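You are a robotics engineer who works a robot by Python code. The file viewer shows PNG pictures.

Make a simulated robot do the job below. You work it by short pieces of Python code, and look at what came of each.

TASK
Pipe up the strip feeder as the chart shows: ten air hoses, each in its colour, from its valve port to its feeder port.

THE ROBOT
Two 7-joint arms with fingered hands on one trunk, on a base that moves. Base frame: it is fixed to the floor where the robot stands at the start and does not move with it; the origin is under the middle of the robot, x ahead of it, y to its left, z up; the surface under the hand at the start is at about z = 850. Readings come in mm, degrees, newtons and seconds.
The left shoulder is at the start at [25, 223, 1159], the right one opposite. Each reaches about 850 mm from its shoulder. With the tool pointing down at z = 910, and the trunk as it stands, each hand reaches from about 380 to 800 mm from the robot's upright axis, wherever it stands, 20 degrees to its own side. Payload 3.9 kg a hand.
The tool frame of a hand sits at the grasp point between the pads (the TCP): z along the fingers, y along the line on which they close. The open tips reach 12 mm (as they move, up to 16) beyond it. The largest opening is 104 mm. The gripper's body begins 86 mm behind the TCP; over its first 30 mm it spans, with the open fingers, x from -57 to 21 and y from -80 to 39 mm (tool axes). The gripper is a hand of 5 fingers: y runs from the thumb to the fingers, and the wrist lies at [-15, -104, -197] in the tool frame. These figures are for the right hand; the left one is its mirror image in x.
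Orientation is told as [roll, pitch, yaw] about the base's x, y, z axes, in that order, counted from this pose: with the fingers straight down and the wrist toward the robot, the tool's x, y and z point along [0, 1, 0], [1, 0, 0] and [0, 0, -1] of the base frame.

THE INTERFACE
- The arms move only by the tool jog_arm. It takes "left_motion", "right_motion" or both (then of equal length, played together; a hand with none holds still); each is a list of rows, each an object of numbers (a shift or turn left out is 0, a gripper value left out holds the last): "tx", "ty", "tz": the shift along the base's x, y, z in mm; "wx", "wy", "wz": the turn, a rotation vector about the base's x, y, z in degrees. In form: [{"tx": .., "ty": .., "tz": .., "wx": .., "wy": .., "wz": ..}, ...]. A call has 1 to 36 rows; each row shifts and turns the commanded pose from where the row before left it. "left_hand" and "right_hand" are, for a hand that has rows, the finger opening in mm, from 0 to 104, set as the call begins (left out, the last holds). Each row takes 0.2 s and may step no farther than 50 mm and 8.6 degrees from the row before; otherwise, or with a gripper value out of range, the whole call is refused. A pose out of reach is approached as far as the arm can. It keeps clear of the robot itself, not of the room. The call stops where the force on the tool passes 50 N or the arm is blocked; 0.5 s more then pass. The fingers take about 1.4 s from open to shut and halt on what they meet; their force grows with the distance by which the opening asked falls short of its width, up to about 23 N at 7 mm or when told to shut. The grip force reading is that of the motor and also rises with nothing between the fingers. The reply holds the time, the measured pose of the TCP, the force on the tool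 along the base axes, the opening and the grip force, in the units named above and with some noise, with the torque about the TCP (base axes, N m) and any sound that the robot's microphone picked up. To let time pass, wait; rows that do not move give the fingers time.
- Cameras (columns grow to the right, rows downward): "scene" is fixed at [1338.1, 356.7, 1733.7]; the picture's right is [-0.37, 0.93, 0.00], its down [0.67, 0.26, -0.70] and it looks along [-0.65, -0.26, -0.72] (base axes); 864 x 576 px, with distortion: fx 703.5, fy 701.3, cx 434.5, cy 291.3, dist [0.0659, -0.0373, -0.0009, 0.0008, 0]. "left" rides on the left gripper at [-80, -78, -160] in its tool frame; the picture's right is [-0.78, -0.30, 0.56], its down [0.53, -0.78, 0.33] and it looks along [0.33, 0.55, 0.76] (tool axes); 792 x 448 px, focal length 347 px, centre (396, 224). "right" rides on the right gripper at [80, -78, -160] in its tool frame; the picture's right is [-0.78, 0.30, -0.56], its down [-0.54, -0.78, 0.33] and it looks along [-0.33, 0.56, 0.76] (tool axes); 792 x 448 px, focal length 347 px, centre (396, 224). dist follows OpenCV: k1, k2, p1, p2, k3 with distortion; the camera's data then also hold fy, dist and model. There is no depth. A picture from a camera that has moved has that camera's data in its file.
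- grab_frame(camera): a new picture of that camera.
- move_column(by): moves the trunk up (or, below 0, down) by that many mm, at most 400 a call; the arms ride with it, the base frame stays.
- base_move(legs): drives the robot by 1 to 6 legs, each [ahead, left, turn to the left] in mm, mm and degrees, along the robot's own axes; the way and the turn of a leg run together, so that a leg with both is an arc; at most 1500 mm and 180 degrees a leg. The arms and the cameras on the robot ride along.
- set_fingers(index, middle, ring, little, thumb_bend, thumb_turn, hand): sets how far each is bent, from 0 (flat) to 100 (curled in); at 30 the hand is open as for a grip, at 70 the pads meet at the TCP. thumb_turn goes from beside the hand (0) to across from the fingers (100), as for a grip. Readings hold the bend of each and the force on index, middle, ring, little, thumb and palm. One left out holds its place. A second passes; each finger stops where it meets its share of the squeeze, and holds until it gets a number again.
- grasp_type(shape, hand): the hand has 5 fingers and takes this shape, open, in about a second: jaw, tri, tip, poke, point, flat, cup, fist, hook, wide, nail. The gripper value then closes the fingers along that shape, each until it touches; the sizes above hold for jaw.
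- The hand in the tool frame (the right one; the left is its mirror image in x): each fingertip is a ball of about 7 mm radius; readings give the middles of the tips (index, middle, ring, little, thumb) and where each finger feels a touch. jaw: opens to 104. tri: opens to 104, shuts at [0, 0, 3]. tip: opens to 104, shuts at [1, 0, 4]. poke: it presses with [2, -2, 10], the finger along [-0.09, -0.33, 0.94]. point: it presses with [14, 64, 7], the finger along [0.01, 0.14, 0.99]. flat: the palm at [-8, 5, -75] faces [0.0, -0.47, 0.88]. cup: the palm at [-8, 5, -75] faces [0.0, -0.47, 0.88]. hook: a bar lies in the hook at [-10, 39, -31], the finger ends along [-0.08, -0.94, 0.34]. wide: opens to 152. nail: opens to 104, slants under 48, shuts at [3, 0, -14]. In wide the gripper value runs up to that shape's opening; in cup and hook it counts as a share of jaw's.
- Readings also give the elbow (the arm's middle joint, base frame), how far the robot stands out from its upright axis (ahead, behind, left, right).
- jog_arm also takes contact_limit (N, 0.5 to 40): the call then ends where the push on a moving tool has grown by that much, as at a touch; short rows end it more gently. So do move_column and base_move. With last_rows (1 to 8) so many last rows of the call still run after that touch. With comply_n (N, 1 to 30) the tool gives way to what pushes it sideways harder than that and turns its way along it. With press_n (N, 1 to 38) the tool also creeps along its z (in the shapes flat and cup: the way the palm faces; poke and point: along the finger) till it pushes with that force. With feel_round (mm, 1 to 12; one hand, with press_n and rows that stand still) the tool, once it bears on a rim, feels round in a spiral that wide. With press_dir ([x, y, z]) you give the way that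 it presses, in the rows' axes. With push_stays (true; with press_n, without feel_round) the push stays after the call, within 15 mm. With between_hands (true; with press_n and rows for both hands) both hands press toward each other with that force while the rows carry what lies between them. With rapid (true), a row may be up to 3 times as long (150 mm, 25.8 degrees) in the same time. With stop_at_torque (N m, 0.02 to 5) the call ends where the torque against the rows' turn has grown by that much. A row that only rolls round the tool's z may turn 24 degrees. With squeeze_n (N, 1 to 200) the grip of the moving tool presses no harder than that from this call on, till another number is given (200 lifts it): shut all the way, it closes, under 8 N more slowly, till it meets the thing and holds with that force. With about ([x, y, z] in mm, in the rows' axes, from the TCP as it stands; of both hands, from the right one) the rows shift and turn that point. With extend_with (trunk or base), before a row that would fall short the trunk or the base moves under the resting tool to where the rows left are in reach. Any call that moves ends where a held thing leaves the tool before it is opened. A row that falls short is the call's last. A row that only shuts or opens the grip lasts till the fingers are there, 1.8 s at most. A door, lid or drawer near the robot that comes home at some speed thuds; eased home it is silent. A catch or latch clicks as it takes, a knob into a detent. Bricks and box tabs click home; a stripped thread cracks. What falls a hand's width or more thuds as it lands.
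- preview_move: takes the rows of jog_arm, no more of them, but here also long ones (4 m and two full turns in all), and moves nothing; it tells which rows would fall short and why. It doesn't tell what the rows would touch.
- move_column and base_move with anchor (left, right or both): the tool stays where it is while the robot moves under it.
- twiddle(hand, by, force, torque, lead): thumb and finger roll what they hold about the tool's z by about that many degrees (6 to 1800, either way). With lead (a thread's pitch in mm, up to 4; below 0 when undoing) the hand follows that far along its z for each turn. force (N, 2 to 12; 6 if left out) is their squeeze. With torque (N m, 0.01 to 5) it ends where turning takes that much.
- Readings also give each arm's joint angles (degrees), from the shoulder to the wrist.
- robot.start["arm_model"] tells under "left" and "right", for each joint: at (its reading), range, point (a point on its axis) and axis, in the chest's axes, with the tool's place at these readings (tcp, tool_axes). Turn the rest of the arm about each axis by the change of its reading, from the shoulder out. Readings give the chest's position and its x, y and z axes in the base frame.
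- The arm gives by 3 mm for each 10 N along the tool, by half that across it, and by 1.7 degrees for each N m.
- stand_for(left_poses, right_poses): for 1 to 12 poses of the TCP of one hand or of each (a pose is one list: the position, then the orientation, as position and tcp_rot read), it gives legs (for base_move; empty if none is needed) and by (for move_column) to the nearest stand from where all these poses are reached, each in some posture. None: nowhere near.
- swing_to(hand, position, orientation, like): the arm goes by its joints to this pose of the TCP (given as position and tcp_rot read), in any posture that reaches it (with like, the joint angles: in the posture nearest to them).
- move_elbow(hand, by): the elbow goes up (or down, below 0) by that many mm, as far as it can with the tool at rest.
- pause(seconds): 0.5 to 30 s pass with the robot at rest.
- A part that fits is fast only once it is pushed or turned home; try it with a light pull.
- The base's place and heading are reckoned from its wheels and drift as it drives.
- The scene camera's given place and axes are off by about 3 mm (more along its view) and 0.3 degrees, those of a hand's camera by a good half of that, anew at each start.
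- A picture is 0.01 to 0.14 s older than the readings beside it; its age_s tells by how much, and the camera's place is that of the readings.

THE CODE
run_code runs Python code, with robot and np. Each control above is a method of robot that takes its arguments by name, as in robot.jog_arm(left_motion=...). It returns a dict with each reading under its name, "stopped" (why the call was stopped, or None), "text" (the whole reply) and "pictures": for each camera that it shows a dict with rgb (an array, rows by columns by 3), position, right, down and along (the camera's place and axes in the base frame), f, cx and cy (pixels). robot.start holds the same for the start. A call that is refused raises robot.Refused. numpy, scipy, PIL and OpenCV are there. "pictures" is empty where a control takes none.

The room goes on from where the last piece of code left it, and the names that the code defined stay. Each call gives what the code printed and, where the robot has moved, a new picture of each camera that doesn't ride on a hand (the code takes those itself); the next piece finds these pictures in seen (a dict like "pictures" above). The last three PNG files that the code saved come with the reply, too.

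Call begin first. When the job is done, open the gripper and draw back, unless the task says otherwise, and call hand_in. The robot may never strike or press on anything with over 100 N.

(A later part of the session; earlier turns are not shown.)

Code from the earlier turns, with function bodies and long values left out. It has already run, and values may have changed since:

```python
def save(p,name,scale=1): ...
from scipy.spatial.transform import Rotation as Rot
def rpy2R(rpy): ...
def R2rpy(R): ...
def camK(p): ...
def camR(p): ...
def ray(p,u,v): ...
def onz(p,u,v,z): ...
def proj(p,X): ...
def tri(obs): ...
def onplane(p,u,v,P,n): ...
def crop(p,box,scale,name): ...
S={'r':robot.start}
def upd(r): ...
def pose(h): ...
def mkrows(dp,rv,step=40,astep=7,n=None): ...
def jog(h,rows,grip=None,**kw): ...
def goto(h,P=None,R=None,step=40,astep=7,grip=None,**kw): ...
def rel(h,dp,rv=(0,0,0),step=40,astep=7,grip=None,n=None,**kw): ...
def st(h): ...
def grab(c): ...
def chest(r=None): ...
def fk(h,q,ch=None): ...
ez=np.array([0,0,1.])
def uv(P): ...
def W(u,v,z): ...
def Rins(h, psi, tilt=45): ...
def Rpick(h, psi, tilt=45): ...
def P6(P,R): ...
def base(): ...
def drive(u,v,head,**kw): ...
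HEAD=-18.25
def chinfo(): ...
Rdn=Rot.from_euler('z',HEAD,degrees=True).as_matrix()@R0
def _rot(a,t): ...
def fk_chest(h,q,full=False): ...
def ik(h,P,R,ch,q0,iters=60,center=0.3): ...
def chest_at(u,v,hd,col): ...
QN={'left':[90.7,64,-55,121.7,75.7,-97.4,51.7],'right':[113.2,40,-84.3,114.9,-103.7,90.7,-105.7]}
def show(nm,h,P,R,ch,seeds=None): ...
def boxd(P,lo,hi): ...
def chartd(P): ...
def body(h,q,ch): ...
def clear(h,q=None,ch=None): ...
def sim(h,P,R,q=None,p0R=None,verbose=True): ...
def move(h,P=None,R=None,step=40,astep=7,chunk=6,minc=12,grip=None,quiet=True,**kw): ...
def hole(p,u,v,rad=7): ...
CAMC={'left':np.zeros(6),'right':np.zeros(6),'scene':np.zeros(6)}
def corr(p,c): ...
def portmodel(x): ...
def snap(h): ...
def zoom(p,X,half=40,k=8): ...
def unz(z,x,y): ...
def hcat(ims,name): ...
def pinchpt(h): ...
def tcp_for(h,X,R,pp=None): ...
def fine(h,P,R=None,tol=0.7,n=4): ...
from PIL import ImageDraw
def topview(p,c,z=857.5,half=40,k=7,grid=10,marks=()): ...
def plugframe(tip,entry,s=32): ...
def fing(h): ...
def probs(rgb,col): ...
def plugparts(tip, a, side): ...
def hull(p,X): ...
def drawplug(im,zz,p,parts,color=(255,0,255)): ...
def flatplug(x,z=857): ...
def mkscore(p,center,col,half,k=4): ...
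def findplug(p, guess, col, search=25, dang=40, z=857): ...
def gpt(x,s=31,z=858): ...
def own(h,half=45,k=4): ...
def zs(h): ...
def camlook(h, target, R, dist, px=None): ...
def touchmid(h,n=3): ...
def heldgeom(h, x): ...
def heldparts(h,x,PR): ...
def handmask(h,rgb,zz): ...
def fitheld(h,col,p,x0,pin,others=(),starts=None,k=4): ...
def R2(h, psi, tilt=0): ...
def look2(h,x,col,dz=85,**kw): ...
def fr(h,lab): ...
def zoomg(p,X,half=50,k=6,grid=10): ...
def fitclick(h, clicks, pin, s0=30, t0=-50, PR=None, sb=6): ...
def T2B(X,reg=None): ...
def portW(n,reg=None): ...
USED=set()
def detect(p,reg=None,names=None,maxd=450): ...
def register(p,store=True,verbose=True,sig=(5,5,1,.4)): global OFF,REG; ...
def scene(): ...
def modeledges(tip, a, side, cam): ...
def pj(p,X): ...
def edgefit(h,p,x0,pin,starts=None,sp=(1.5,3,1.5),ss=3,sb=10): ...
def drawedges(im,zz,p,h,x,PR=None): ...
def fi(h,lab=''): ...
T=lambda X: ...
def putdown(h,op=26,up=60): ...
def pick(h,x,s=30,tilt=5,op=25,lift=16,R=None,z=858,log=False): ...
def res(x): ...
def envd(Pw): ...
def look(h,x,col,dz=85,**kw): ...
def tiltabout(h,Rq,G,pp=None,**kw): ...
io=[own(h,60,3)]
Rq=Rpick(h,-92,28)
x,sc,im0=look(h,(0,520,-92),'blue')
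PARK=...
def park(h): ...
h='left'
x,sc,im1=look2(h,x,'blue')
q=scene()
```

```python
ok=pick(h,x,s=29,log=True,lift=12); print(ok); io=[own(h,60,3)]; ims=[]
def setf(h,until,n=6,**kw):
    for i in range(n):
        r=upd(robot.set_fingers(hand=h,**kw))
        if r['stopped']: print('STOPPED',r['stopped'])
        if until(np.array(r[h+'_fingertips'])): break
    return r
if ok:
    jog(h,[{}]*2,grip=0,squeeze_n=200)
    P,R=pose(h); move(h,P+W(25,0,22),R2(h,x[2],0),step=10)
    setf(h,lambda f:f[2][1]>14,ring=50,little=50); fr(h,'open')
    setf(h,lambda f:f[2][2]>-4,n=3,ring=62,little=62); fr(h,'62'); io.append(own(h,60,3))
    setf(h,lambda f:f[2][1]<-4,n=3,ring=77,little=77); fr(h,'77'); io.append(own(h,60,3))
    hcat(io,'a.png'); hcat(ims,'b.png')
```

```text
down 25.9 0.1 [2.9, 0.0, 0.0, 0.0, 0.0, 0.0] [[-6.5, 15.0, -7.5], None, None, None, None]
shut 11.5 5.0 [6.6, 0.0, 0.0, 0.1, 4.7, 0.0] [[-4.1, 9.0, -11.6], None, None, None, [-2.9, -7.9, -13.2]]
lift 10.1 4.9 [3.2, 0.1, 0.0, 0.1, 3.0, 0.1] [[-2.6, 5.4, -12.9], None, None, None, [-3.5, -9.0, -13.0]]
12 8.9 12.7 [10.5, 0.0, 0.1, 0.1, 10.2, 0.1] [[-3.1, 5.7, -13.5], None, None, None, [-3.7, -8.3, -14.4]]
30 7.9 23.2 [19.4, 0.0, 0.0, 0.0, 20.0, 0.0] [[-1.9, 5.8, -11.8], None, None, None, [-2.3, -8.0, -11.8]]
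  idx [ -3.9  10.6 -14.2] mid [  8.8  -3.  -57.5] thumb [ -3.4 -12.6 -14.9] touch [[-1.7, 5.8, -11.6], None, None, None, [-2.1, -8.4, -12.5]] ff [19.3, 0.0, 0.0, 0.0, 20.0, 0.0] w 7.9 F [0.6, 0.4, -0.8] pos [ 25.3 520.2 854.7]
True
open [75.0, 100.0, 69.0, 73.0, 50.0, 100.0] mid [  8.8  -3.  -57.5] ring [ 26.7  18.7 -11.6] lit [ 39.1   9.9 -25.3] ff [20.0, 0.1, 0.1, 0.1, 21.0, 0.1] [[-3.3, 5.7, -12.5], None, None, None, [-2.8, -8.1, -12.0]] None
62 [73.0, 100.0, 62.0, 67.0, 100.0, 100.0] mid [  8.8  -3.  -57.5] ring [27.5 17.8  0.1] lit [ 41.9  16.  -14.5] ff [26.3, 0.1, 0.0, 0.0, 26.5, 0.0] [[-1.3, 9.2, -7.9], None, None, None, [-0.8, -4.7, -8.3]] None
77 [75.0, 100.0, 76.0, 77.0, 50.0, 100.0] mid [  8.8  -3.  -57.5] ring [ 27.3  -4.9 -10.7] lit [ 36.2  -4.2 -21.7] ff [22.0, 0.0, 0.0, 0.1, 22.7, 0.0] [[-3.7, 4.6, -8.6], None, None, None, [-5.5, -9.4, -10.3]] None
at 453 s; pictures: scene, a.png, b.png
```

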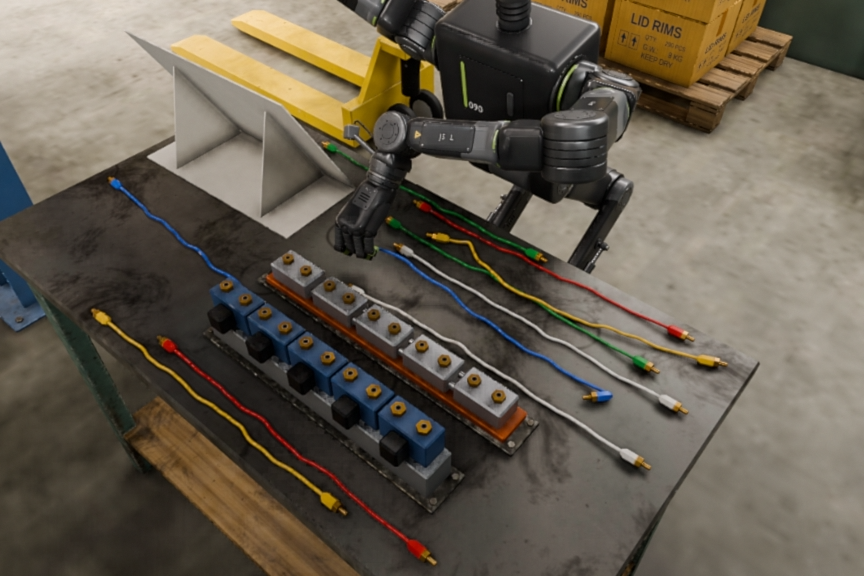

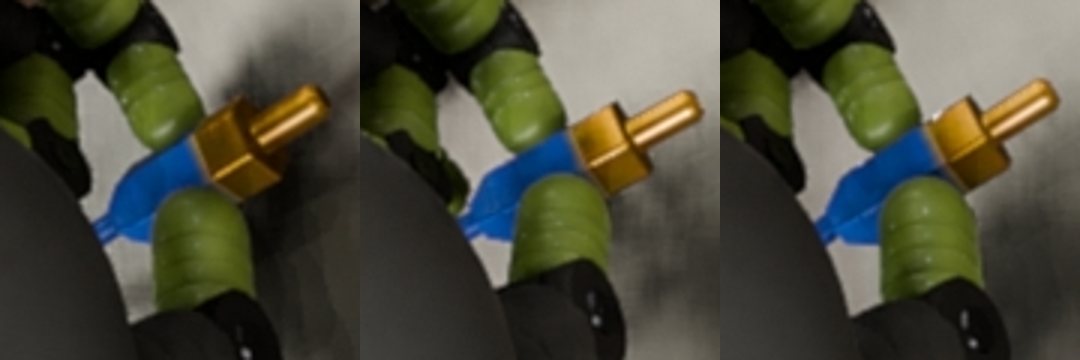

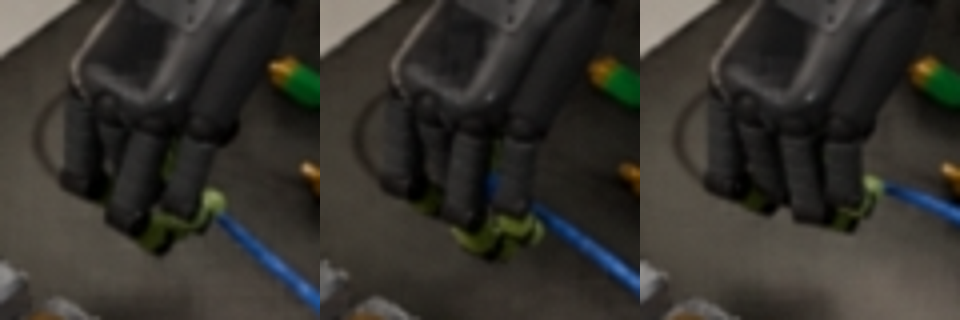

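```python
io=[];ims=[]
jog(h,[{}]*4,squeeze_n=13); fr(h,'13'); io.append(own(h,60,3))
setf(h,lambda f:f[2][2]<-27,n=5,ring=85,little=86); fr(h,'85'); io.append(own(h,60,3))
setf(h,lambda f:f[2][2]<-38,n=5,ring=90,little=90); fr(h,'90'); io.append(own(h,60,3))
upd(robot.pause(seconds=3)); io.append(own(h,60,3))
hcat(io,'a.png'); hcat(ims,'b.png')
```

```text
13 [75.0, 100.0, 76.0, 77.0, 50.0, 100.0] mid [  8.8  -3.  -57.5] ring [ 27.3  -4.9 -10.7] lit [ 36.7  -3.6 -23.6] ff [15.5, 0.0, 0.0, 0.0, 16.4, 0.0] [[-3.5, 5.0, -10.4], None, None, None, [-3.8, -9.0, -10.6]] None
85 [75.0, 100.0, 83.0, 86.0, 50.0, 100.0] mid [  8.8  -3.  -57.5] ring [ 24.  -14.7 -28. ] lit [ 32.3 -13.5 -39.9] ff [9.4, 0.0, 0.0, 0.1, 11.7, 0.1] [[-2.2, 4.7, -7.7], None, None, None, [-2.8, -9.8, -9.5]] None
90 [75.0, 100.0, 88.0, 90.0, 50.0, 100.0] mid [  8.8  -3.  -57.5] ring [ 24.1 -17.2 -39.7] lit [ 32.7 -14.7 -49.2] ff [10.0, 0.1, 0.0, 0.1, 12.2, 0.1] [[-0.5, 3.9, -8.3], None, None, None, [-1.7, -10.1, -9.0]] None
at 464 s; pictures: scene, a.png, b.png
```

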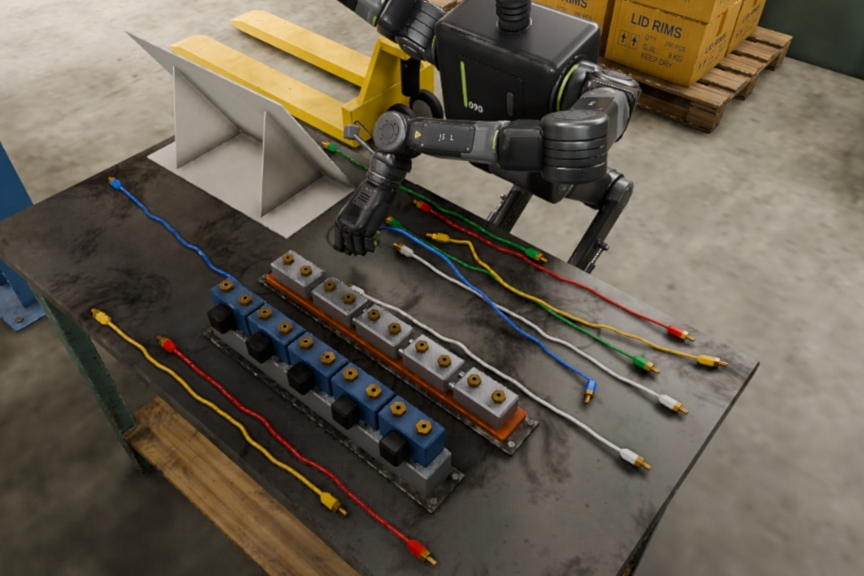

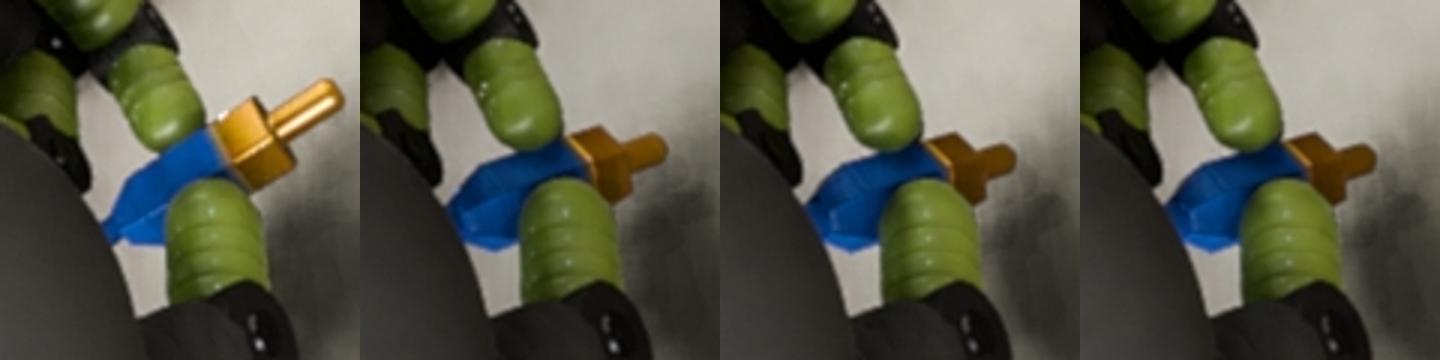

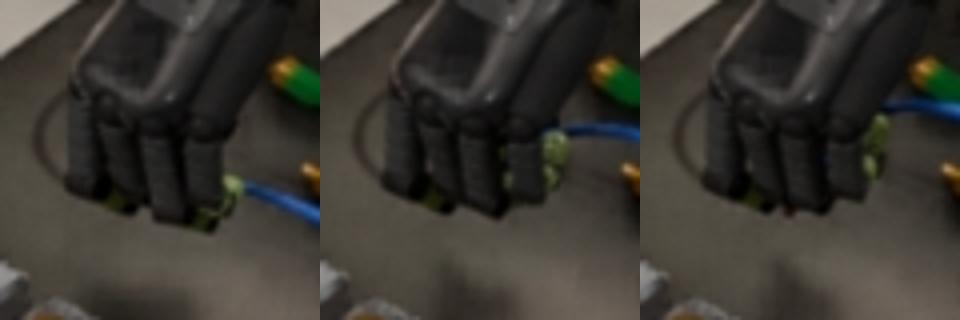

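```python
move(h,W(120,580,990),Rpick(h,80,20),step=15,astep=4)
move(h,W(200,700,1050),Rpick(h,60,35),step=15,astep=4); fr(h,'')
drive(230,0,HEAD); fr(h,''); 
Pw=W(420,770,1040); Rq=Rpick(h,55,35); q_,e,w=sim(h,Pw,Rq); move(h,Pw,Rq,step=15,astep=4)
pin,ax=touchmid(h,2); print(pin,ax); p=snap(h); register(p); q=scene()
hcat([zoomg(p,(410,280),55,5)[0],zoomg(q,pose(h)[0],27,10)[0]],'a.png'); save(p,'b.png')
```

```text
[75.0, 100.0, 89.0, 90.0, 50.0, 100.0] mid [  8.8  -3.  -57.5] ring [ 23.5 -16.7 -39.9] lit [ 33.  -15.7 -50.1] ff [9.9, 0.0, 0.1, 0.0, 11.6, 0.0] [[0.5, 4.0, -8.2], None, None, None, [-0.7, -9.9, -7.2]] None
base u,v [227.9   0.1] head -18.6
 [75.0, 100.0, 89.0, 90.0, 50.0, 100.0] mid [  8.8  -3.  -57.5] ring [ 24.5 -17.  -41.2] lit [ 33.  -15.7 -50.1] ff [9.4, 0.0, 0.0, 0.0, 11.0, 0.1] [[0.2, 4.5, -8.5], None, None, None, [-1.5, -10.3, -8.0]] None
sim err 0 marg 41 (124, 'palm', 'valves') [118.  18. -95.  49.  74. -61. -11.]
[-0.2 -2.9 -8.2] [ 1.  14.4 -1.2]
reg [-12.7  -2.4  -1.9  -0.7] ['1', '2', '3', '4'] med res 0.10
at 476 s; pictures: scene, a.png, b.png
```

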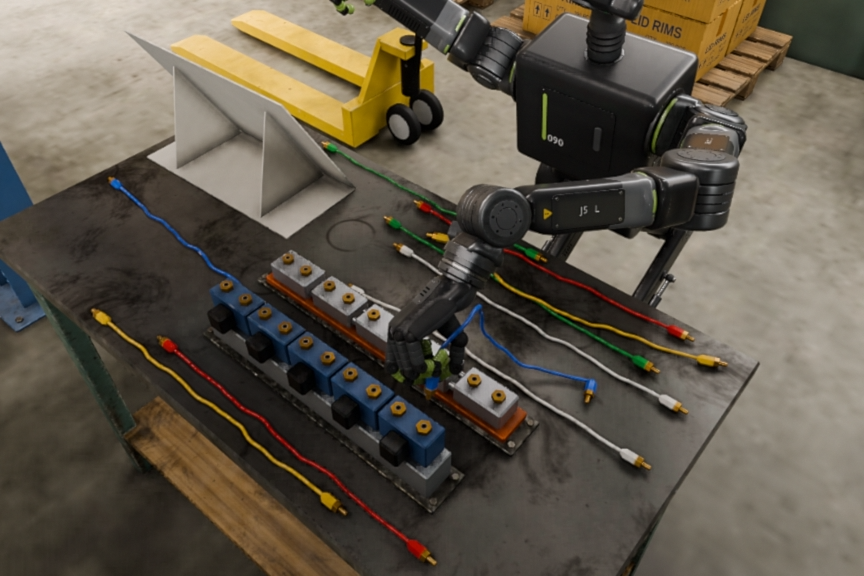

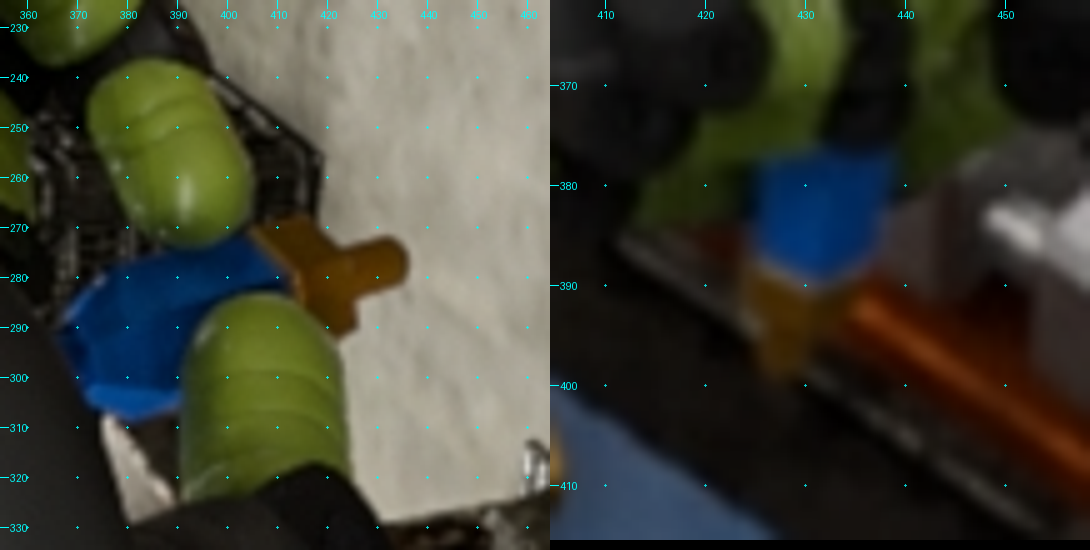

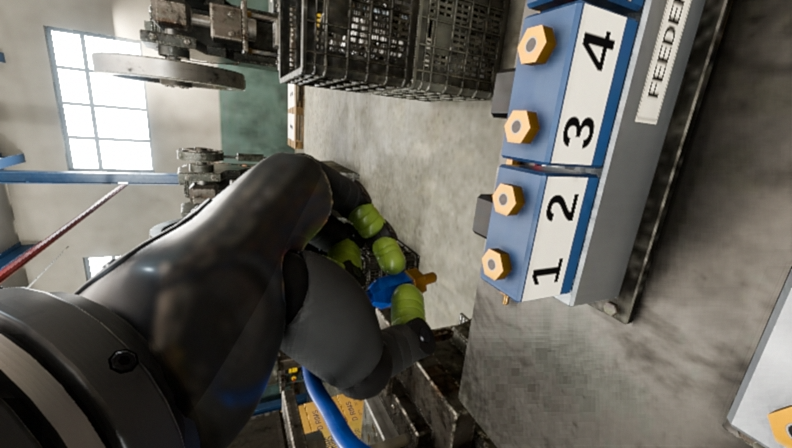

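```python
xh,f=fitclick(h,[(p,435.3,276,0),(p,370,294,46),(q,427.3,398.5,0)],pin,s0=27,t0=-30,sb=15); print(xh,f)
rs=edgefit(h,p,[0,0,0,27],pin,starts=[np.r_[xh[:6],ro] for ro in (0,20,40)],sb=20)
for f,x_ in rs: print(round(f,1),x_)
hcat([drawedges(*zoomg(p,(410,280),55,5),p,h,rs[0][1]),drawedges(*zoomg(q,pose(h)[0],27,10),q,h,rs[0][1],p['tool'])],'a.png')
```

```text
[ -1.4   0.4  -9.4  27.9 -27.   11.6  30. ] [ 0.1  0.3  0.1  0.5  0.2  0.1 -1.   2.7 -1.   0.3  0.8]
-205.9 [ -0.4   0.6  -8.5  27.2 -29.4  12.1  48.2]
-205.8 [ -0.4   0.4  -8.9  27.4 -29.3  12.2 -11.9]
-203.6 [ -0.    0.5  -8.4  27.3 -30.   12.   36.2]
at 476 s; pictures: a.png
```

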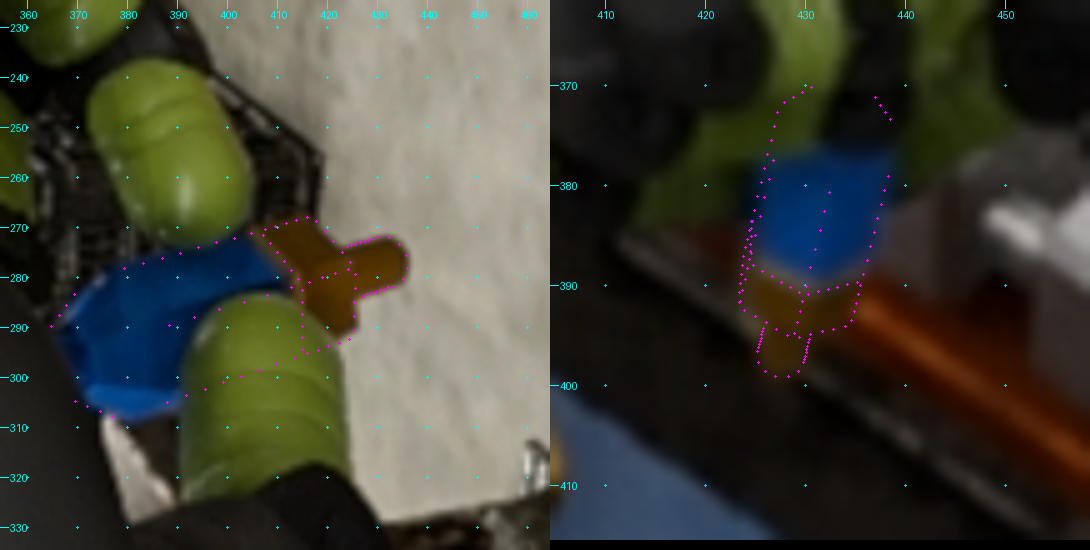

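```python
H={'x':rs[0][1]}
def tipnow(h,x=None):
    P,R=pose(h); tip,a,_=heldgeom(h,H['x'] if x is None else x); return P+R@tip,R@a
def alignto(h,n,dz,off=(0,0),R=None,rot=True):
    P,Rc=pose(h); tip,a,_=heldgeom(h,H['x']); R=Rc if R is None else R
    if rot: R=Rot.align_vectors([[0,0,-1]],[R@a])[0].as_matrix()@R
    Pt=portW(n)+W(off[0],off[1],dz)-R@tip
    if np.linalg.norm(Pt-P)>12 or Rot.from_matrix(R@Rc.T).magnitude()>0.06: move(h,Pt,R,step=10,astep=3,minc=0)
    fine(h,Pt,R,tol=0.5)
def measure(h,n,multi=False,verbose=True):
    p=snap(h); register(p,verbose=verbose); x0=H['x']; t=S['r'].get(h+'_touch'); pin=x0[:3].copy()
    st_=[x0]+([x0+[0,0,0,0,dt,0,dr] for dt,dr in ((-8,20),(8,-20))] if multi else [])
    rs=edgefit(h,p,x0,pin,starts=st_,sp=(1.2,1.5,1.2),sb=25); H['x']=rs[0][1]; H['p']=p; tip,a=tipnow(h); e=uv(tip-portW(n)); au=uv(a)
    if verbose: print('held',H['x'],'score %.0f'%-rs[0][0],'tip-port',e,'lean deg',np.degrees(au[:2]))
    return e,np.degrees(au[:2]),-rs[0][0]
def view(h,n,k=4):
    p=H['p']; im,zz=zoom(p,(415,275) if h=='left' else (376,275),55,k); drawedges(im,zz,p,h,H['x']); d=ImageDraw.Draw(im)
    u=(proj(p,portW(n))[0]-np.array(zz[:2])+.5)*k; d.ellipse([u[0]-2,u[1]-2,u[0]+2,u[1]+2],outline=(0,255,255))
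    q=scene(); i2,z2=zoom(q,portW(n)+[0,0,15],27,2*k); drawedges(i2,z2,q,h,H['x'],p['tool']); return [im,i2]
alignto(h,'1',25); measure(h,'1',True); alignto(h,'1',6); measure(h,'1'); fr(h,''); hcat(view(h,'1',5),'a.png')
```

```text
left t 478.1 pos [872.5, 151.2, 1021.8] rot [30.7, 9.3, -53.6] F [-0.6, -0.6, -0.6] T [0.01, 0.02, 0.0] w 8.0 gf 9.8 ff [9.3, 0.0, 0.1, 0.1, 10.3, 0.0] q [115.4, -1.0, -93.0, 8.8, 85.2, -67.0, -36.6]
Traceback (most recent call last):
  File "code63", line 21, in <module>
    alignto(h,'1',25); measure(h,'1',True); alignto(h,'1',6); measure(h,'1'); fr(h,''); hcat(view(h,'1',5),'a.png')
    ~~~~~~~^^^^^^^^^^
  File "code63", line 9, in alignto
    if np.linalg.norm(Pt-P)>12 or Rot.from_matrix(R@Rc.T).magnitude()>0.06: move(h,Pt,R,step=10,astep=3,minc=0)
                                                                            ~~~~^^^^^^^^^^^^^^^^^^^^^^^^^^^^^^^
  File "code14", line 38, in move
    if e>8 or ea>3: st(h); raise RuntimeError('fell short %.0f mm %.1f deg'%(e,ea))
                           ^^^^^^^^^^^^^^^^^^^^^^^^^^^^^^^^^^^^^^^^^^^^^^^^^^^^^^^^
RuntimeError: fell short 7 mm 3.1 deg
at 478 s; pictures: scene
```

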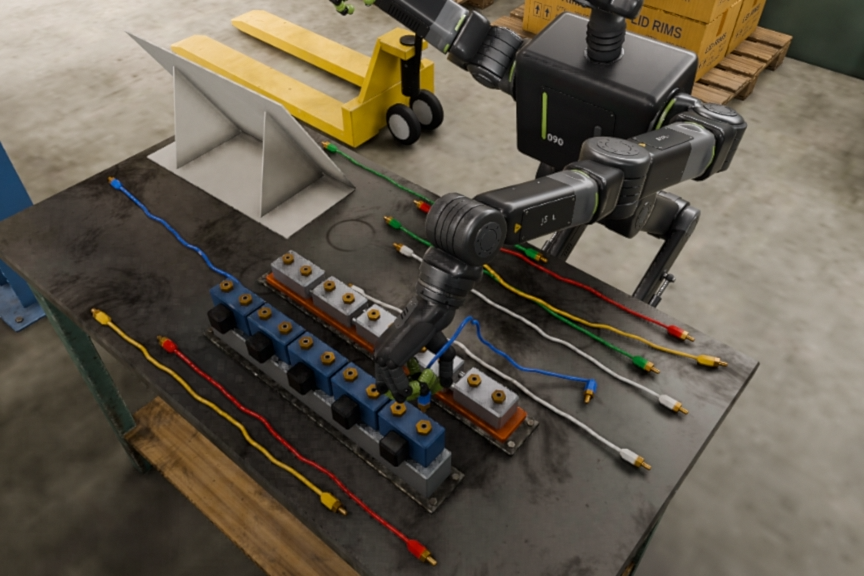

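```python
def standscore(h,poses,u,v,hd,col,q0=None):
    ch=chest_at(u,v,hd,col); q=np.array(QN[h] if q0 is None else q0,float); worst=1e9; qs=[]
    for P,R in poses:
        q,err,marg,pts=ik(h,P,R,ch,q,iters=35); marg=marg.copy(); marg[3]=min(q[3]-25,144-q[3]); c=min((envd(Pb)[0]-r) for n,Pb,r in body(h,q,ch) if n in('upper','elbow','fore','wrist'))
        worst=min(worst,min(marg.min(),35)-err*2+min(0,c-45)); qs.append(np.round(q))
    return worst,qs
def beststand(h,poses,us,hds=(0,-15,-30),cols=(-100,),v=5,top=4):
    out=[]
    for u in us:
        for hd in hds:
            for col in cols:
                s,qs=standscore(h,poses,u,v,hd,col); out.append((round(s,1),u,hd,col,qs[-1]))
    out.sort(key=lambda o:-o[0])
    for o in out[:top]: print(o)
    return out[0]
P,R=pose(h)
beststand(h,[(P-[0,0,40],R)],(130,180,230,280),(0,-15,-30))
rel(h,W(0,-25,15),step=10)
r=drive(230,5,HEAD-25,anchor='left'); st(h); print(clear('left'),clear('right'))
p=snap(h); register(p,sig=(20,20,1,1.5)); register(p)
```

```text
(np.float64(35.0), 180, -15, -100, array([103.,  43., -71.,  60.,  59., -77., -19.]))
(np.float64(34.9), 130, -30, -100, array([ 97.,  73., -63.,  74.,  61., -80., -22.]))
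(np.float64(34.6), 230, -15, -100, array([104.,  38., -73.,  60.,  58., -78., -14.]))
(np.float64(34.0), 130, -15, -100, array([102.,  47., -68.,  59.,  60., -76., -24.]))
base u,v [233.9   4.9] head -42.9
left t 484.0 pos [849.3, 169.2, 1037.8] rot [30.4, 9.6, -52.9] F [0.2, -0.5, 0.1] T [0.0, -0.02, 0.0] w 8.0 gf 9.5 ff [9.2, 0.0, 0.1, 0.0, 10.1, 0.0] q [128.9, 56.8, -103.5, 75.5, 74.0, -78.5, -5.3]
(128, 'palm', 'valves') (345, 'upper', 'table')
reg [-6.9 -2.3 -1.5 -0.4] ['1', '2', '3', '4', 'A', 'B'] med res 0.07
reg [-6.9 -2.3 -1.5 -0.4] ['1', '2', '3', '4', 'A', 'B'] med res 0.02
at 484 s; pictures: scene
```

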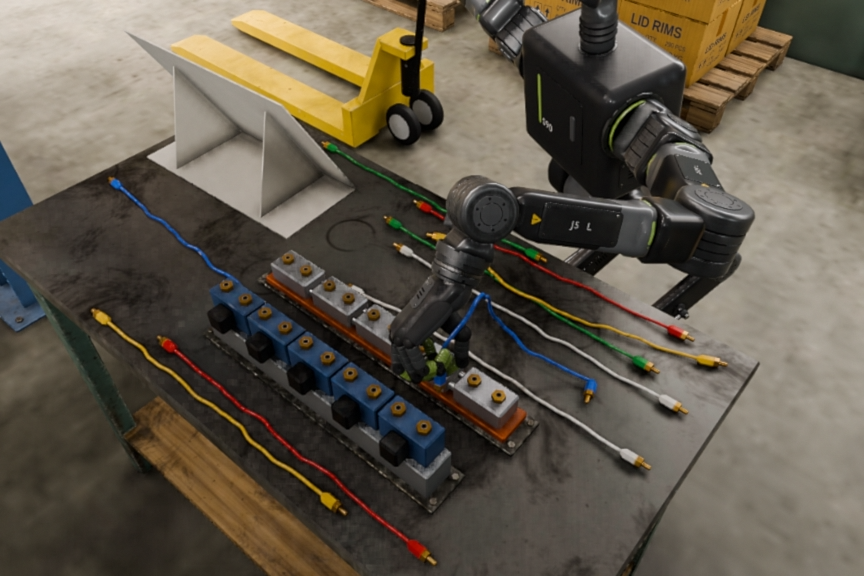

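```python
alignto(h,'1',25); measure(h,'1',True); alignto(h,'1',6); measure(h,'1'); fr(h,''); hcat(view(h,'1',5),'a.png')
```

```text
reg [-6.  -1.9 -2.3 -0.3] ['1', '2', '3', '4', 'A'] med res 0.05
held [  0.1  -0.   -7.2  27.9 -28.3  13.   47.7] score 212 tip-port [ 1.2  0.5 23.7] lean deg [0.1 1.1]
reg [-7.4 -0.8 -2.4 -0.2] ['1', '2', '3', '4'] med res 0.12
held [  0.8   0.9  -7.3  29.1 -28.5  13.   47.7] score 216 tip-port [-0.3  0.1  7.2] lean deg [-0.2 -0.2]
 [75.0, 100.0, 89.0, 90.0, 50.0, 100.0] mid [  8.8  -3.  -57.5] ring [ 24.5 -17.  -41.2] lit [ 33.  -15.7 -50.1] ff [9.2, 0.1, 0.1, 0.1, 10.0, 0.0] [[-0.3, 4.0, -8.9], None, None, None, [-1.1, -9.9, -7.4]] None
at 492 s; pictures: scene, a.png
```

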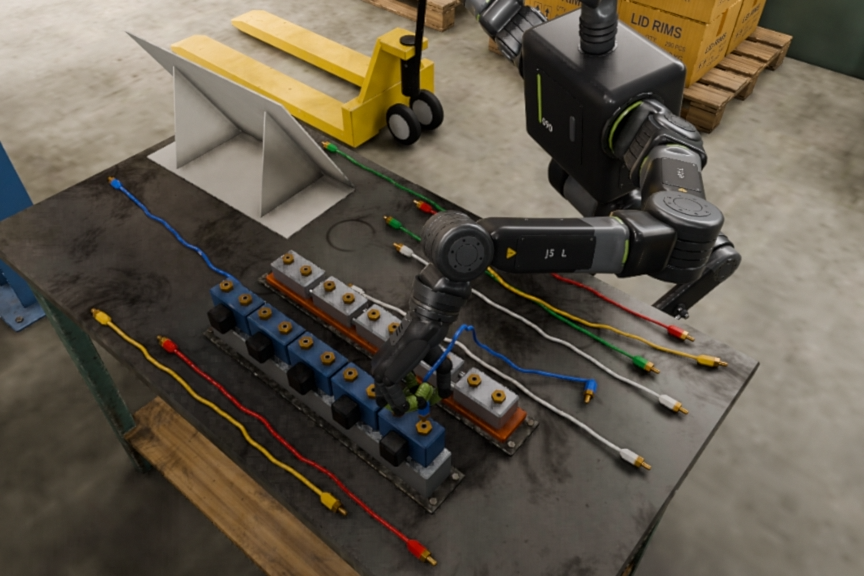

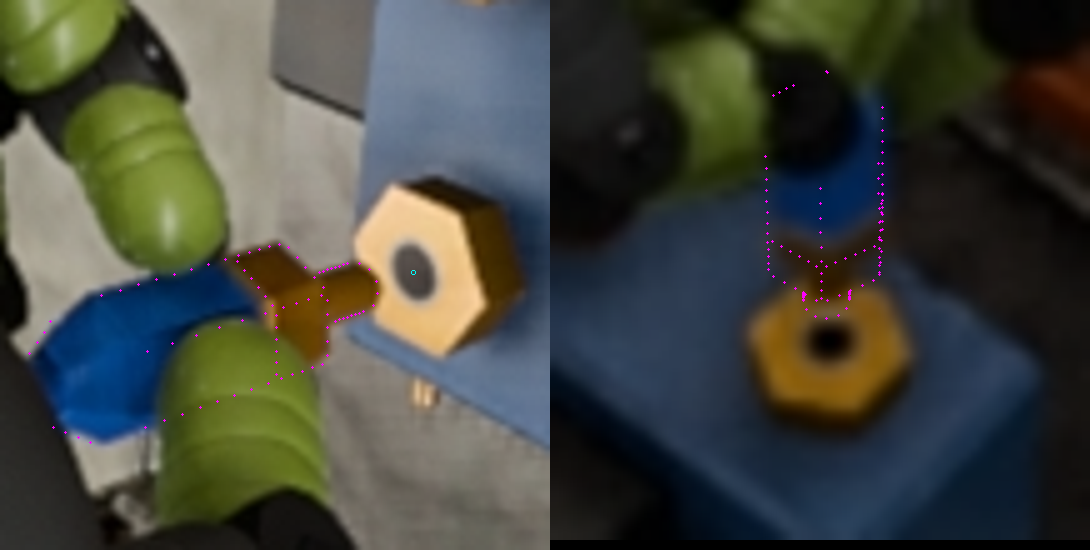

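```python
w=np.array([80,78,152.]);w/=np.linalg.norm(w)
H['x']=H['x']-np.r_[w*3.2,0,0,0,0]
alignto(h,'1',4); H['p']=snap(h); i0=view(h,'1',4)
def tz(h,n,lab=''):
    tip,a=tipnow(h); r=S['r']; print(lab,'tip-port',uv(tip-portW(n)),'F',r[h+'_force'],'ff',r[h+'_finger forces'],[k+':'+str(r[k]) for k in r if 'sound' in k or 'hear' in k])
tz(h,'1')
r=rel(h,(0,0,-14),step=1,contact_limit=2.5); tz(h,'1'); print(r['text'][:300])
H['p']=snap(h); hcat(i0+view(h,'1',4),'a.png')
```

```text
tip-port [-0.7  0.1  3. ] F [0.5, 0.5, 0.3] ff [9.1, 0.1, 0.1, 0.0, 10.1, 0.1] []
STOPPED: stopped in row 11 (left hand): the force on the tool changed by as much as was asked; the commanded pose now lies on the row's line, as far along as the tool got
 tip-port [-1.6 -1.4 -4.8] F [-0.3, 1.3, -0.6] ff [8.8, 0.1, 0.0, 0.0, 11.4, 0.0] []
clock: 496.7
left_position: [874.7, 157.3, 985.2]
left_tcp_rot: [28.2, 13.1, -53.7]
left_force: [-0.3, 1.3, -0.6]
left_torque: [-0.01, -0.03, -0.03]
left_gripper_width: 7.5
left_gripper_force: 10.5
left_shape: fingers
left_bend: [75.0, 100.0, 89.0, 90.0, 50.0, 100.0]
left_finger forces: [8.8, 0.1, 0
at 497 s; pictures: scene, a.png
```

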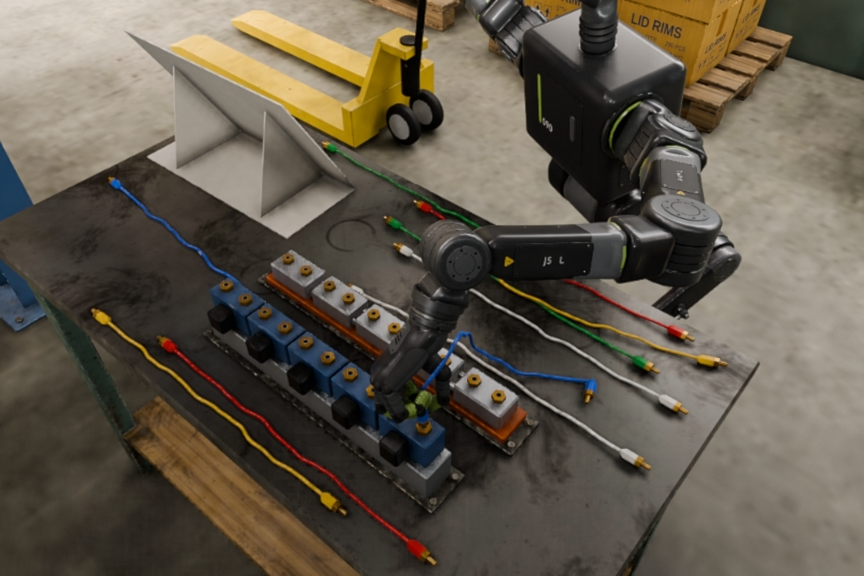

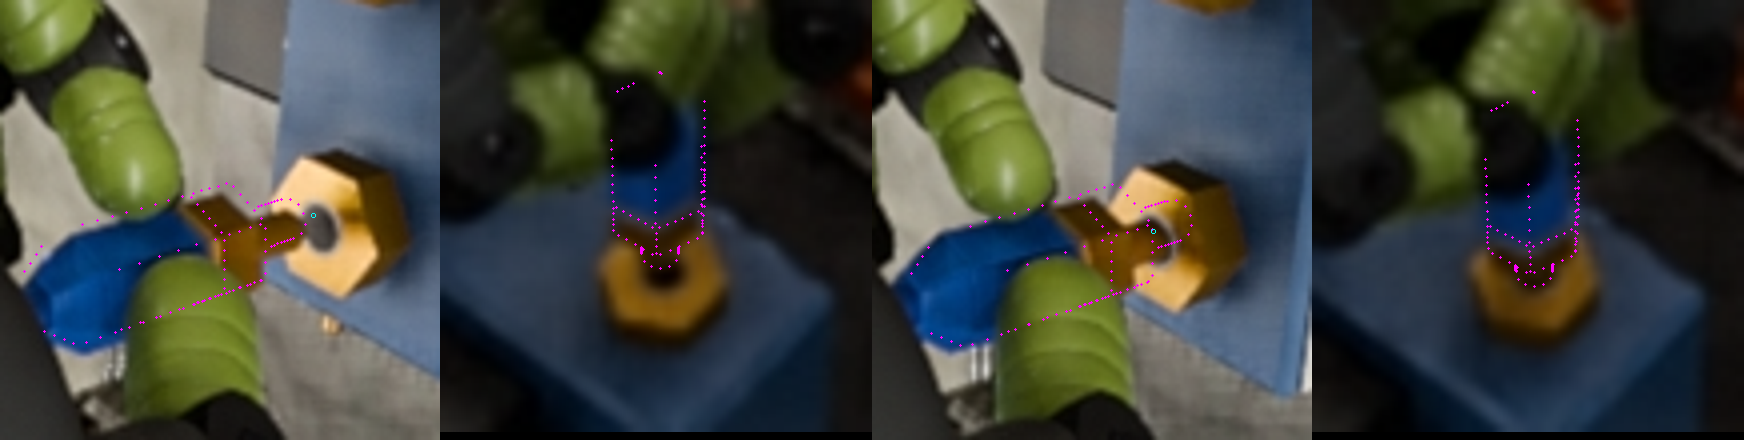

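```python
CT={}
def calct(h):
    Ts=[];Rs=[]
    for i in range(3):
        upd(robot.pause(seconds=0.7)); g=grab(h); P,R=pose(h); Ts.append(R.T@(g['position']-P)); Rs.append(R.T@camR(g))
    CT[h]=(np.mean(Ts,0),Rot.from_matrix(np.array(Rs)).mean().as_matrix()); print(h,np.round(Ts,2).tolist())
calct('left'); calct('right')
def snap(h,wait=0.6):
    if h!='scene' and wait: upd(robot.pause(seconds=wait))
    g=grab(h); p=corr(g,CAMC[h]); p['cam']=h
    if h!='scene':
        R=camR(g)@CT[h][1].T; p['tool']=(g['position']-R@CT[h][0],R)
    return p
def snd(r): return [l for l in r['text'].split('\n') if any(w in l.lower() for w in ('sound','click','heard','thud','micro','crack'))]
for i in range(6):
    r=jog(h,mkrows((0,0,-2),(0,0,0),1)+[{}]*3); tz(h,'1',i); print('   mean F',r.get(h+'_mean force'),snd(r))
    if r['stopped'] or r[h+'_mean force'][2]>9 or snd(r): break
H['p']=snap(h); hcat(view(h,'1',4),'a.png')
```

```text
left [[-78.12, -76.73, -161.06], [-78.21, -76.63, -161.02], [-78.09, -76.65, -160.95]]
right [[78.4, -77.38, -161.87], [78.33, -77.31, -161.87], [78.34, -77.45, -161.97]]
0 tip-port [-2.  -0.6 -4.2] F [-0.3, 0.7, 3.2] ff [9.4, 0.0, 0.0, 0.0, 12.0, 0.0] []
   mean F [-0.94, 0.93, 3.79] []
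1 tip-port [-2.1  0.3 -5.1] F [-0.3, 0.6, 4.3] ff [9.2, 0.0, 0.0, 0.1, 11.7, 0.0] []
   mean F [-0.73, 1.1, 4.59] []
2 tip-port [-2.4  0.2 -5.6] F [-0.9, 0.7, 6.4] ff [9.6, 0.0, 0.1, 0.0, 12.5, 0.0] []
   mean F [-0.24, 1.07, 6.05] []
3 tip-port [-1.8  0.9 -7.7] F [-0.3, 1.4, 6.8] ff [9.9, 0.0, 0.0, 0.0, 12.7, 0.0] []
   mean F [-0.35, 0.88, 6.2] []
4 tip-port [ -2.6  -1.6 -10.3] F [-0.4, 1.1, 8.6] ff [10.7, 0.1, 0.1, 0.0, 13.5, 0.0] []
   mean F [-1.13, 1.17, 7.01] []
5 tip-port [ -3.4  -3.7 -13.9] F [-5.6, 1.3, 4.0] ff [2.3, 0.0, 0.0, 0.1, 8.5, 0.0] []
   mean F [-4.97, 1.63, 4.13] []
at 508 s; pictures: scene, a.png
```

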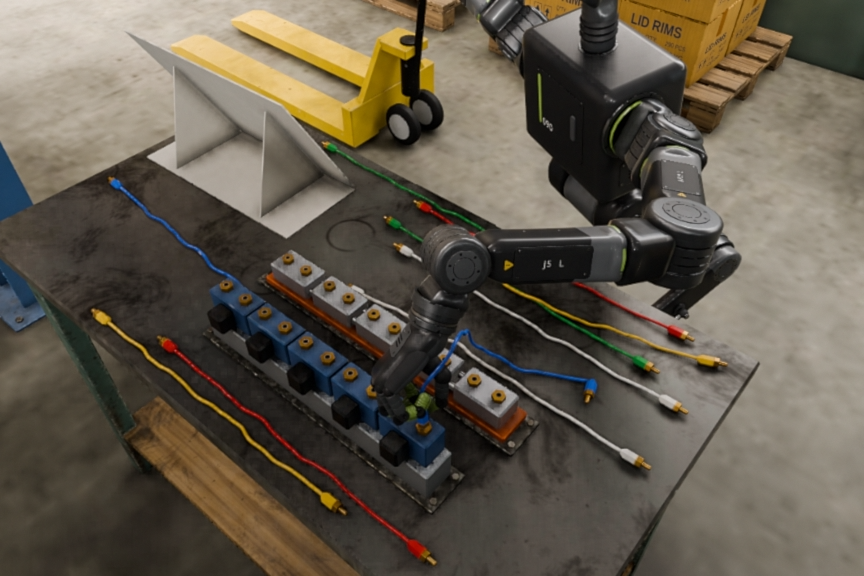

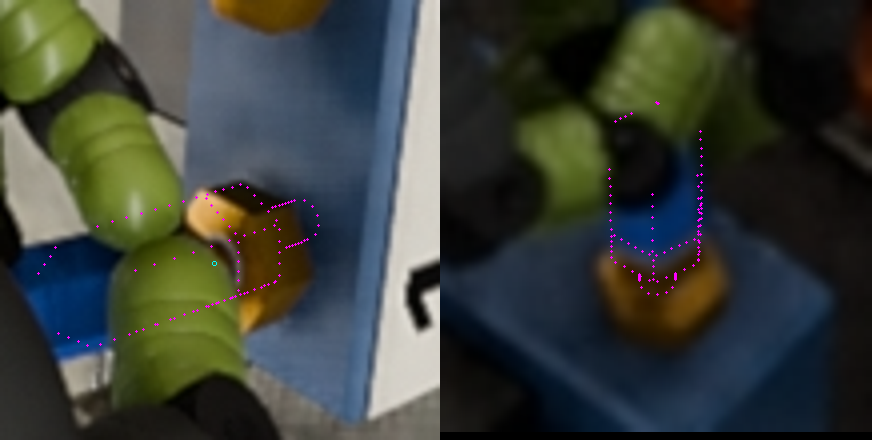

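```python
jog(h,[{}],squeeze_n=200); fi(h)
P,R=pose(h); back=-R[:,2]; 
r=jog(h,mkrows(np.array([-2,0,8.]),(0,0,0),2)+[{}]*2); fi(h); print(r[h+'_force']); i0=own(h,60,3)
r=upd(robot.set_fingers(hand=h,index=58,thumb_bend=52,thumb_turn=97)); fi(h); i1=own(h,60,3)
r=jog(h,mkrows(np.array([0,0,10.]),(0,0,0),2)+[{}]*2); fi(h); print(r[h+'_force']); i2=own(h,60,3)
hcat([i0,i1,i2,zoom(scene(),portW('1')+[0,0,25],30,6)[0]],'a.png')
```

```text
[78.0, 100.0, 89.0, 90.0, 100.0, 100.0] idx [ -4.5   1.8 -18.1] mid [  9.   -2.2 -58.8] th [ -4.1 -12.9 -16.5] ff [1.9, 0.1, 0.0, 0.0, 8.5, 0.1] [[-1.1, -4.3, -13.6], None, None, None, [-0.8, -6.5, -8.2]] None
 [78.0, 100.0, 89.0, 90.0, 100.0, 100.0] idx [ -4.4   4.3 -16.9] mid [  9.7  -1.4 -58.6] th [ -4.1 -12.9 -16.5] ff [1.5, 0.0, 0.0, 0.0, 3.8, 0.1] [[-1.0, -2.2, -13.2], None, None, None, [-2.3, -7.3, -7.1]] None
[-3.9, 0.1, -2.8]
 [71.0, 100.0, 89.0, 90.0, 50.0, 98.0] idx [-6.1 12.1 -3.5] mid [  9.1  -2.1 -58.8] th [ -4.4 -31.2   1.8] ff [0.0, 0.1, 0.0, 0.0, 0.0, 0.0] None None
 [57.0, 100.0, 89.0, 90.0, 52.0, 98.0] idx [-6.1 23.2  4.2] mid [  9.1  -2.9 -58.3] th [ -4.3 -31.4   2.6] ff [0.0, 0.0, 0.0, 0.0, 0.1, 0.1] None None
[-1.3, -0.1, 0.4]
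at 515 s; pictures: scene, a.png
```

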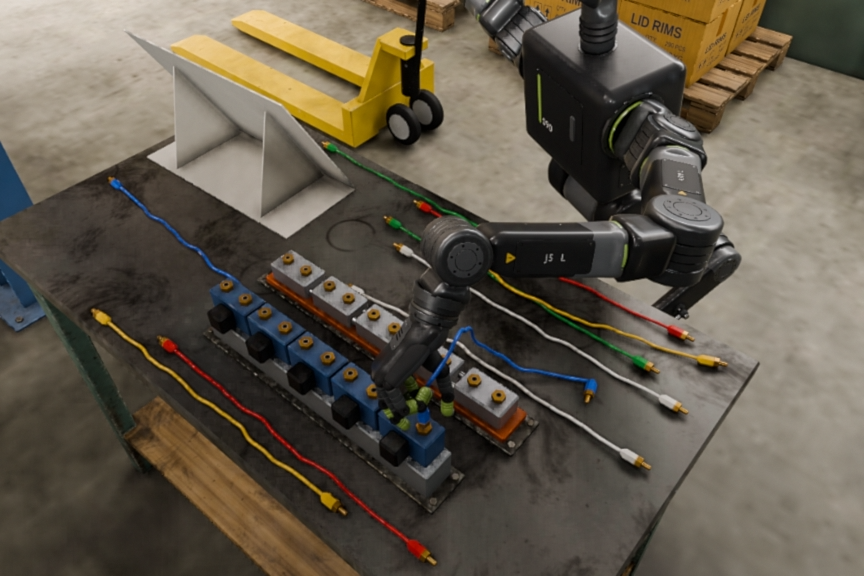

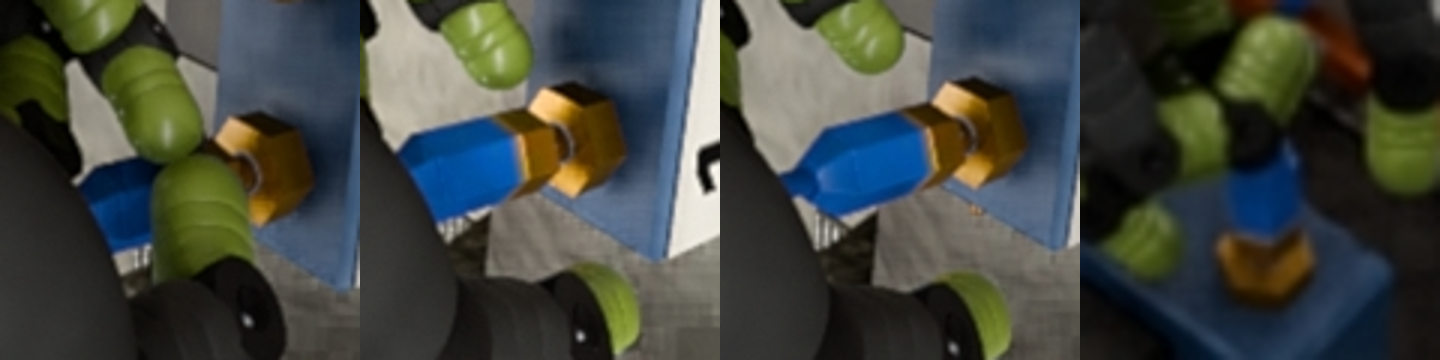

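```python
p=snap(h); USED.add('1'); register(p)
im,zz=zoomg(p,portW('1')+[0,0,20],50,8); d=ImageDraw.Draw(im)
for zq in range(0,45,5):
    u=(proj(p,portW('1')+[0,0,zq])[0]-np.array(zz[:2])+.5)*8; d.ellipse([u[0]-3,u[1]-3,u[0]+3,u[1]+3],outline=(255,0,255)); d.text((u[0]-5,u[1]+5),str(zq),fill=(255,255,0))
im.save('a.png')
P,R=p['tool']; print('port in tool',R.T@(portW('1')-P),'axis',R.T@ez*100, 'cam-tool diff',uv(P-pose(h)[0]))
```

```text
reg [-7.  -2.6 -2.5 -0.1] ['2', '3', '4'] med res 0.11
port in tool [-10.5   5.7  16.1] axis [ 46.1 -22.4 -85.9] cam-tool diff [-0.3 -2.6 -2.7]
at 515 s; pictures: scene, a.png
```

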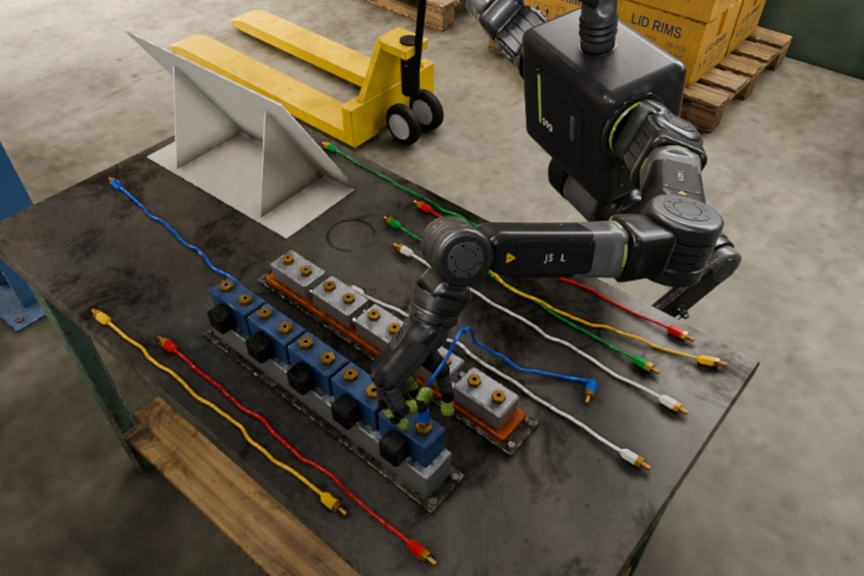

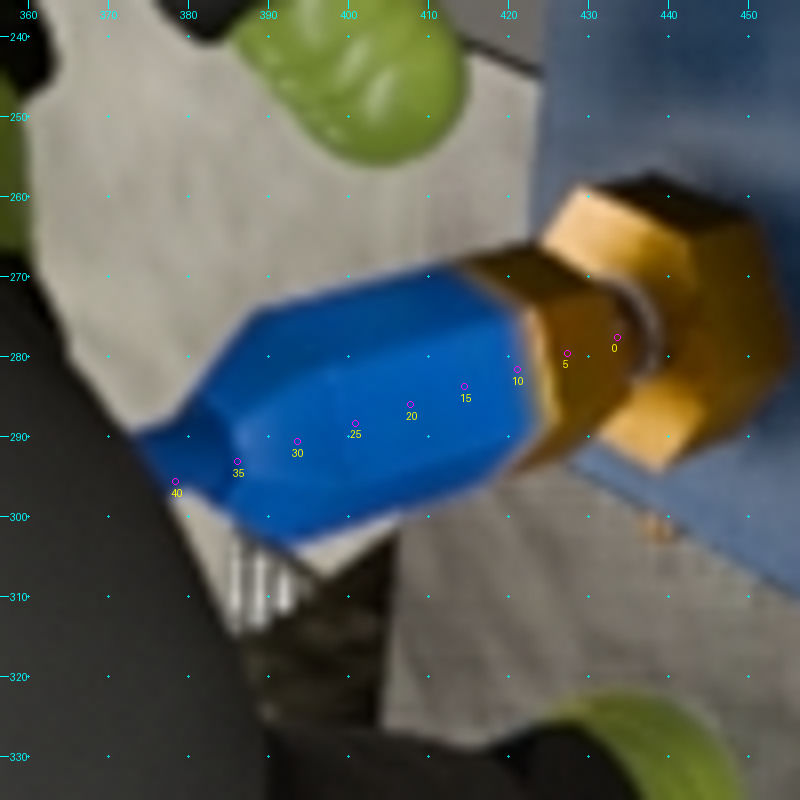

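```python
CTS={'left':[],'right':[]}
def ctnom(h):
    s=1 if h=='right' else -1
    M=np.array([[-0.78,0.30*s,-0.56*s],[-0.535*s,-0.78,0.33],[-0.33*s,0.555,0.76]]).T
    return np.array([80.*s,-78,-160])
def snap(h,wait=0.5):
    if h!='scene' and wait: upd(robot.pause(seconds=wait))
    g=grab(h); p=corr(g,CAMC[h]); p['cam']=h
    if h!='scene':
        P,R=pose(h); CTS[h].append(R.T@camR(g)); Rm=Rot.from_matrix(np.array(CTS[h]+[CT[h][1]])).mean().as_matrix()
        R=camR(g)@Rm.T; p['tool']=(g['position']-R@ctnom(h),R)
    return p
def relto(h,p,pt_tool,X,R=None,step=5,astep=3,extra=0,**kw):
    # from the pose of picture p (hand not moved since), bring the tool point pt_tool to X, in orientation R
    P,Rc=p['tool']; R=Rc if R is None else R; dp=(X-R@pt_tool)-P; rv=Rot.from_matrix(R@Rc.T).as_rotvec(degrees=True)
    return jog(h,mkrows(dp,rv,step,astep)+[{}]*extra,**kw)
p=snap(h); register(p); P,R=p['tool']
yy=R[:,1]; ax_=np.cross(yy,ez); ax_/=np.linalg.norm(ax_); Rl=Rot.from_rotvec(-ax_*np.arcsin(yy[2])).as_matrix()@R; print(Rl[:,1])
r=relto(h,p,np.array([-5.2,-3,3.]),portW('1')+[0,0,33.5],Rl); fi(h); i0=own(h,60,3)
jog(h,[{}],squeeze_n=200)
for i in range(3):
    r=upd(robot.set_fingers(hand=h,index=76,thumb_bend=76)); fi(h)
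    if r[h+'_finger forces'][4]>12: break
print(r[h+'_force']); i1=own(h,60,3); hcat([i0,i1,zoom(scene(),portW('1')+[0,0,25],30,6)[0]],'a.png')
```

```text
reg [-7.1 -2.6 -2.5 -0.1] ['2', '3', '4'] med res 0.09
[ 0.6 -0.8  0. ]
 [57.0, 100.0, 89.0, 90.0, 52.0, 98.0] idx [-6.1 23.2  4.2] mid [  9.1  -2.9 -58.3] th [ -4.3 -31.4   2.6] ff [0.0, 0.1, 0.0, 0.0, 0.0, 0.1] None None
 [70.0, 100.0, 89.0, 90.0, 69.0, 100.0] idx [-6.7 11.   2.3] mid [  9.1  -2.9 -58.3] th [-3.6 -8.7  3.1] ff [8.7, 0.0, 0.1, 0.1, 14.8, 0.1] [[-6.1, 7.4, 3.0], None, None, None, [-5.1, -5.1, 6.7]] None
[-3.2, 5.6, 3.3]
at 520 s; pictures: scene, a.png
```

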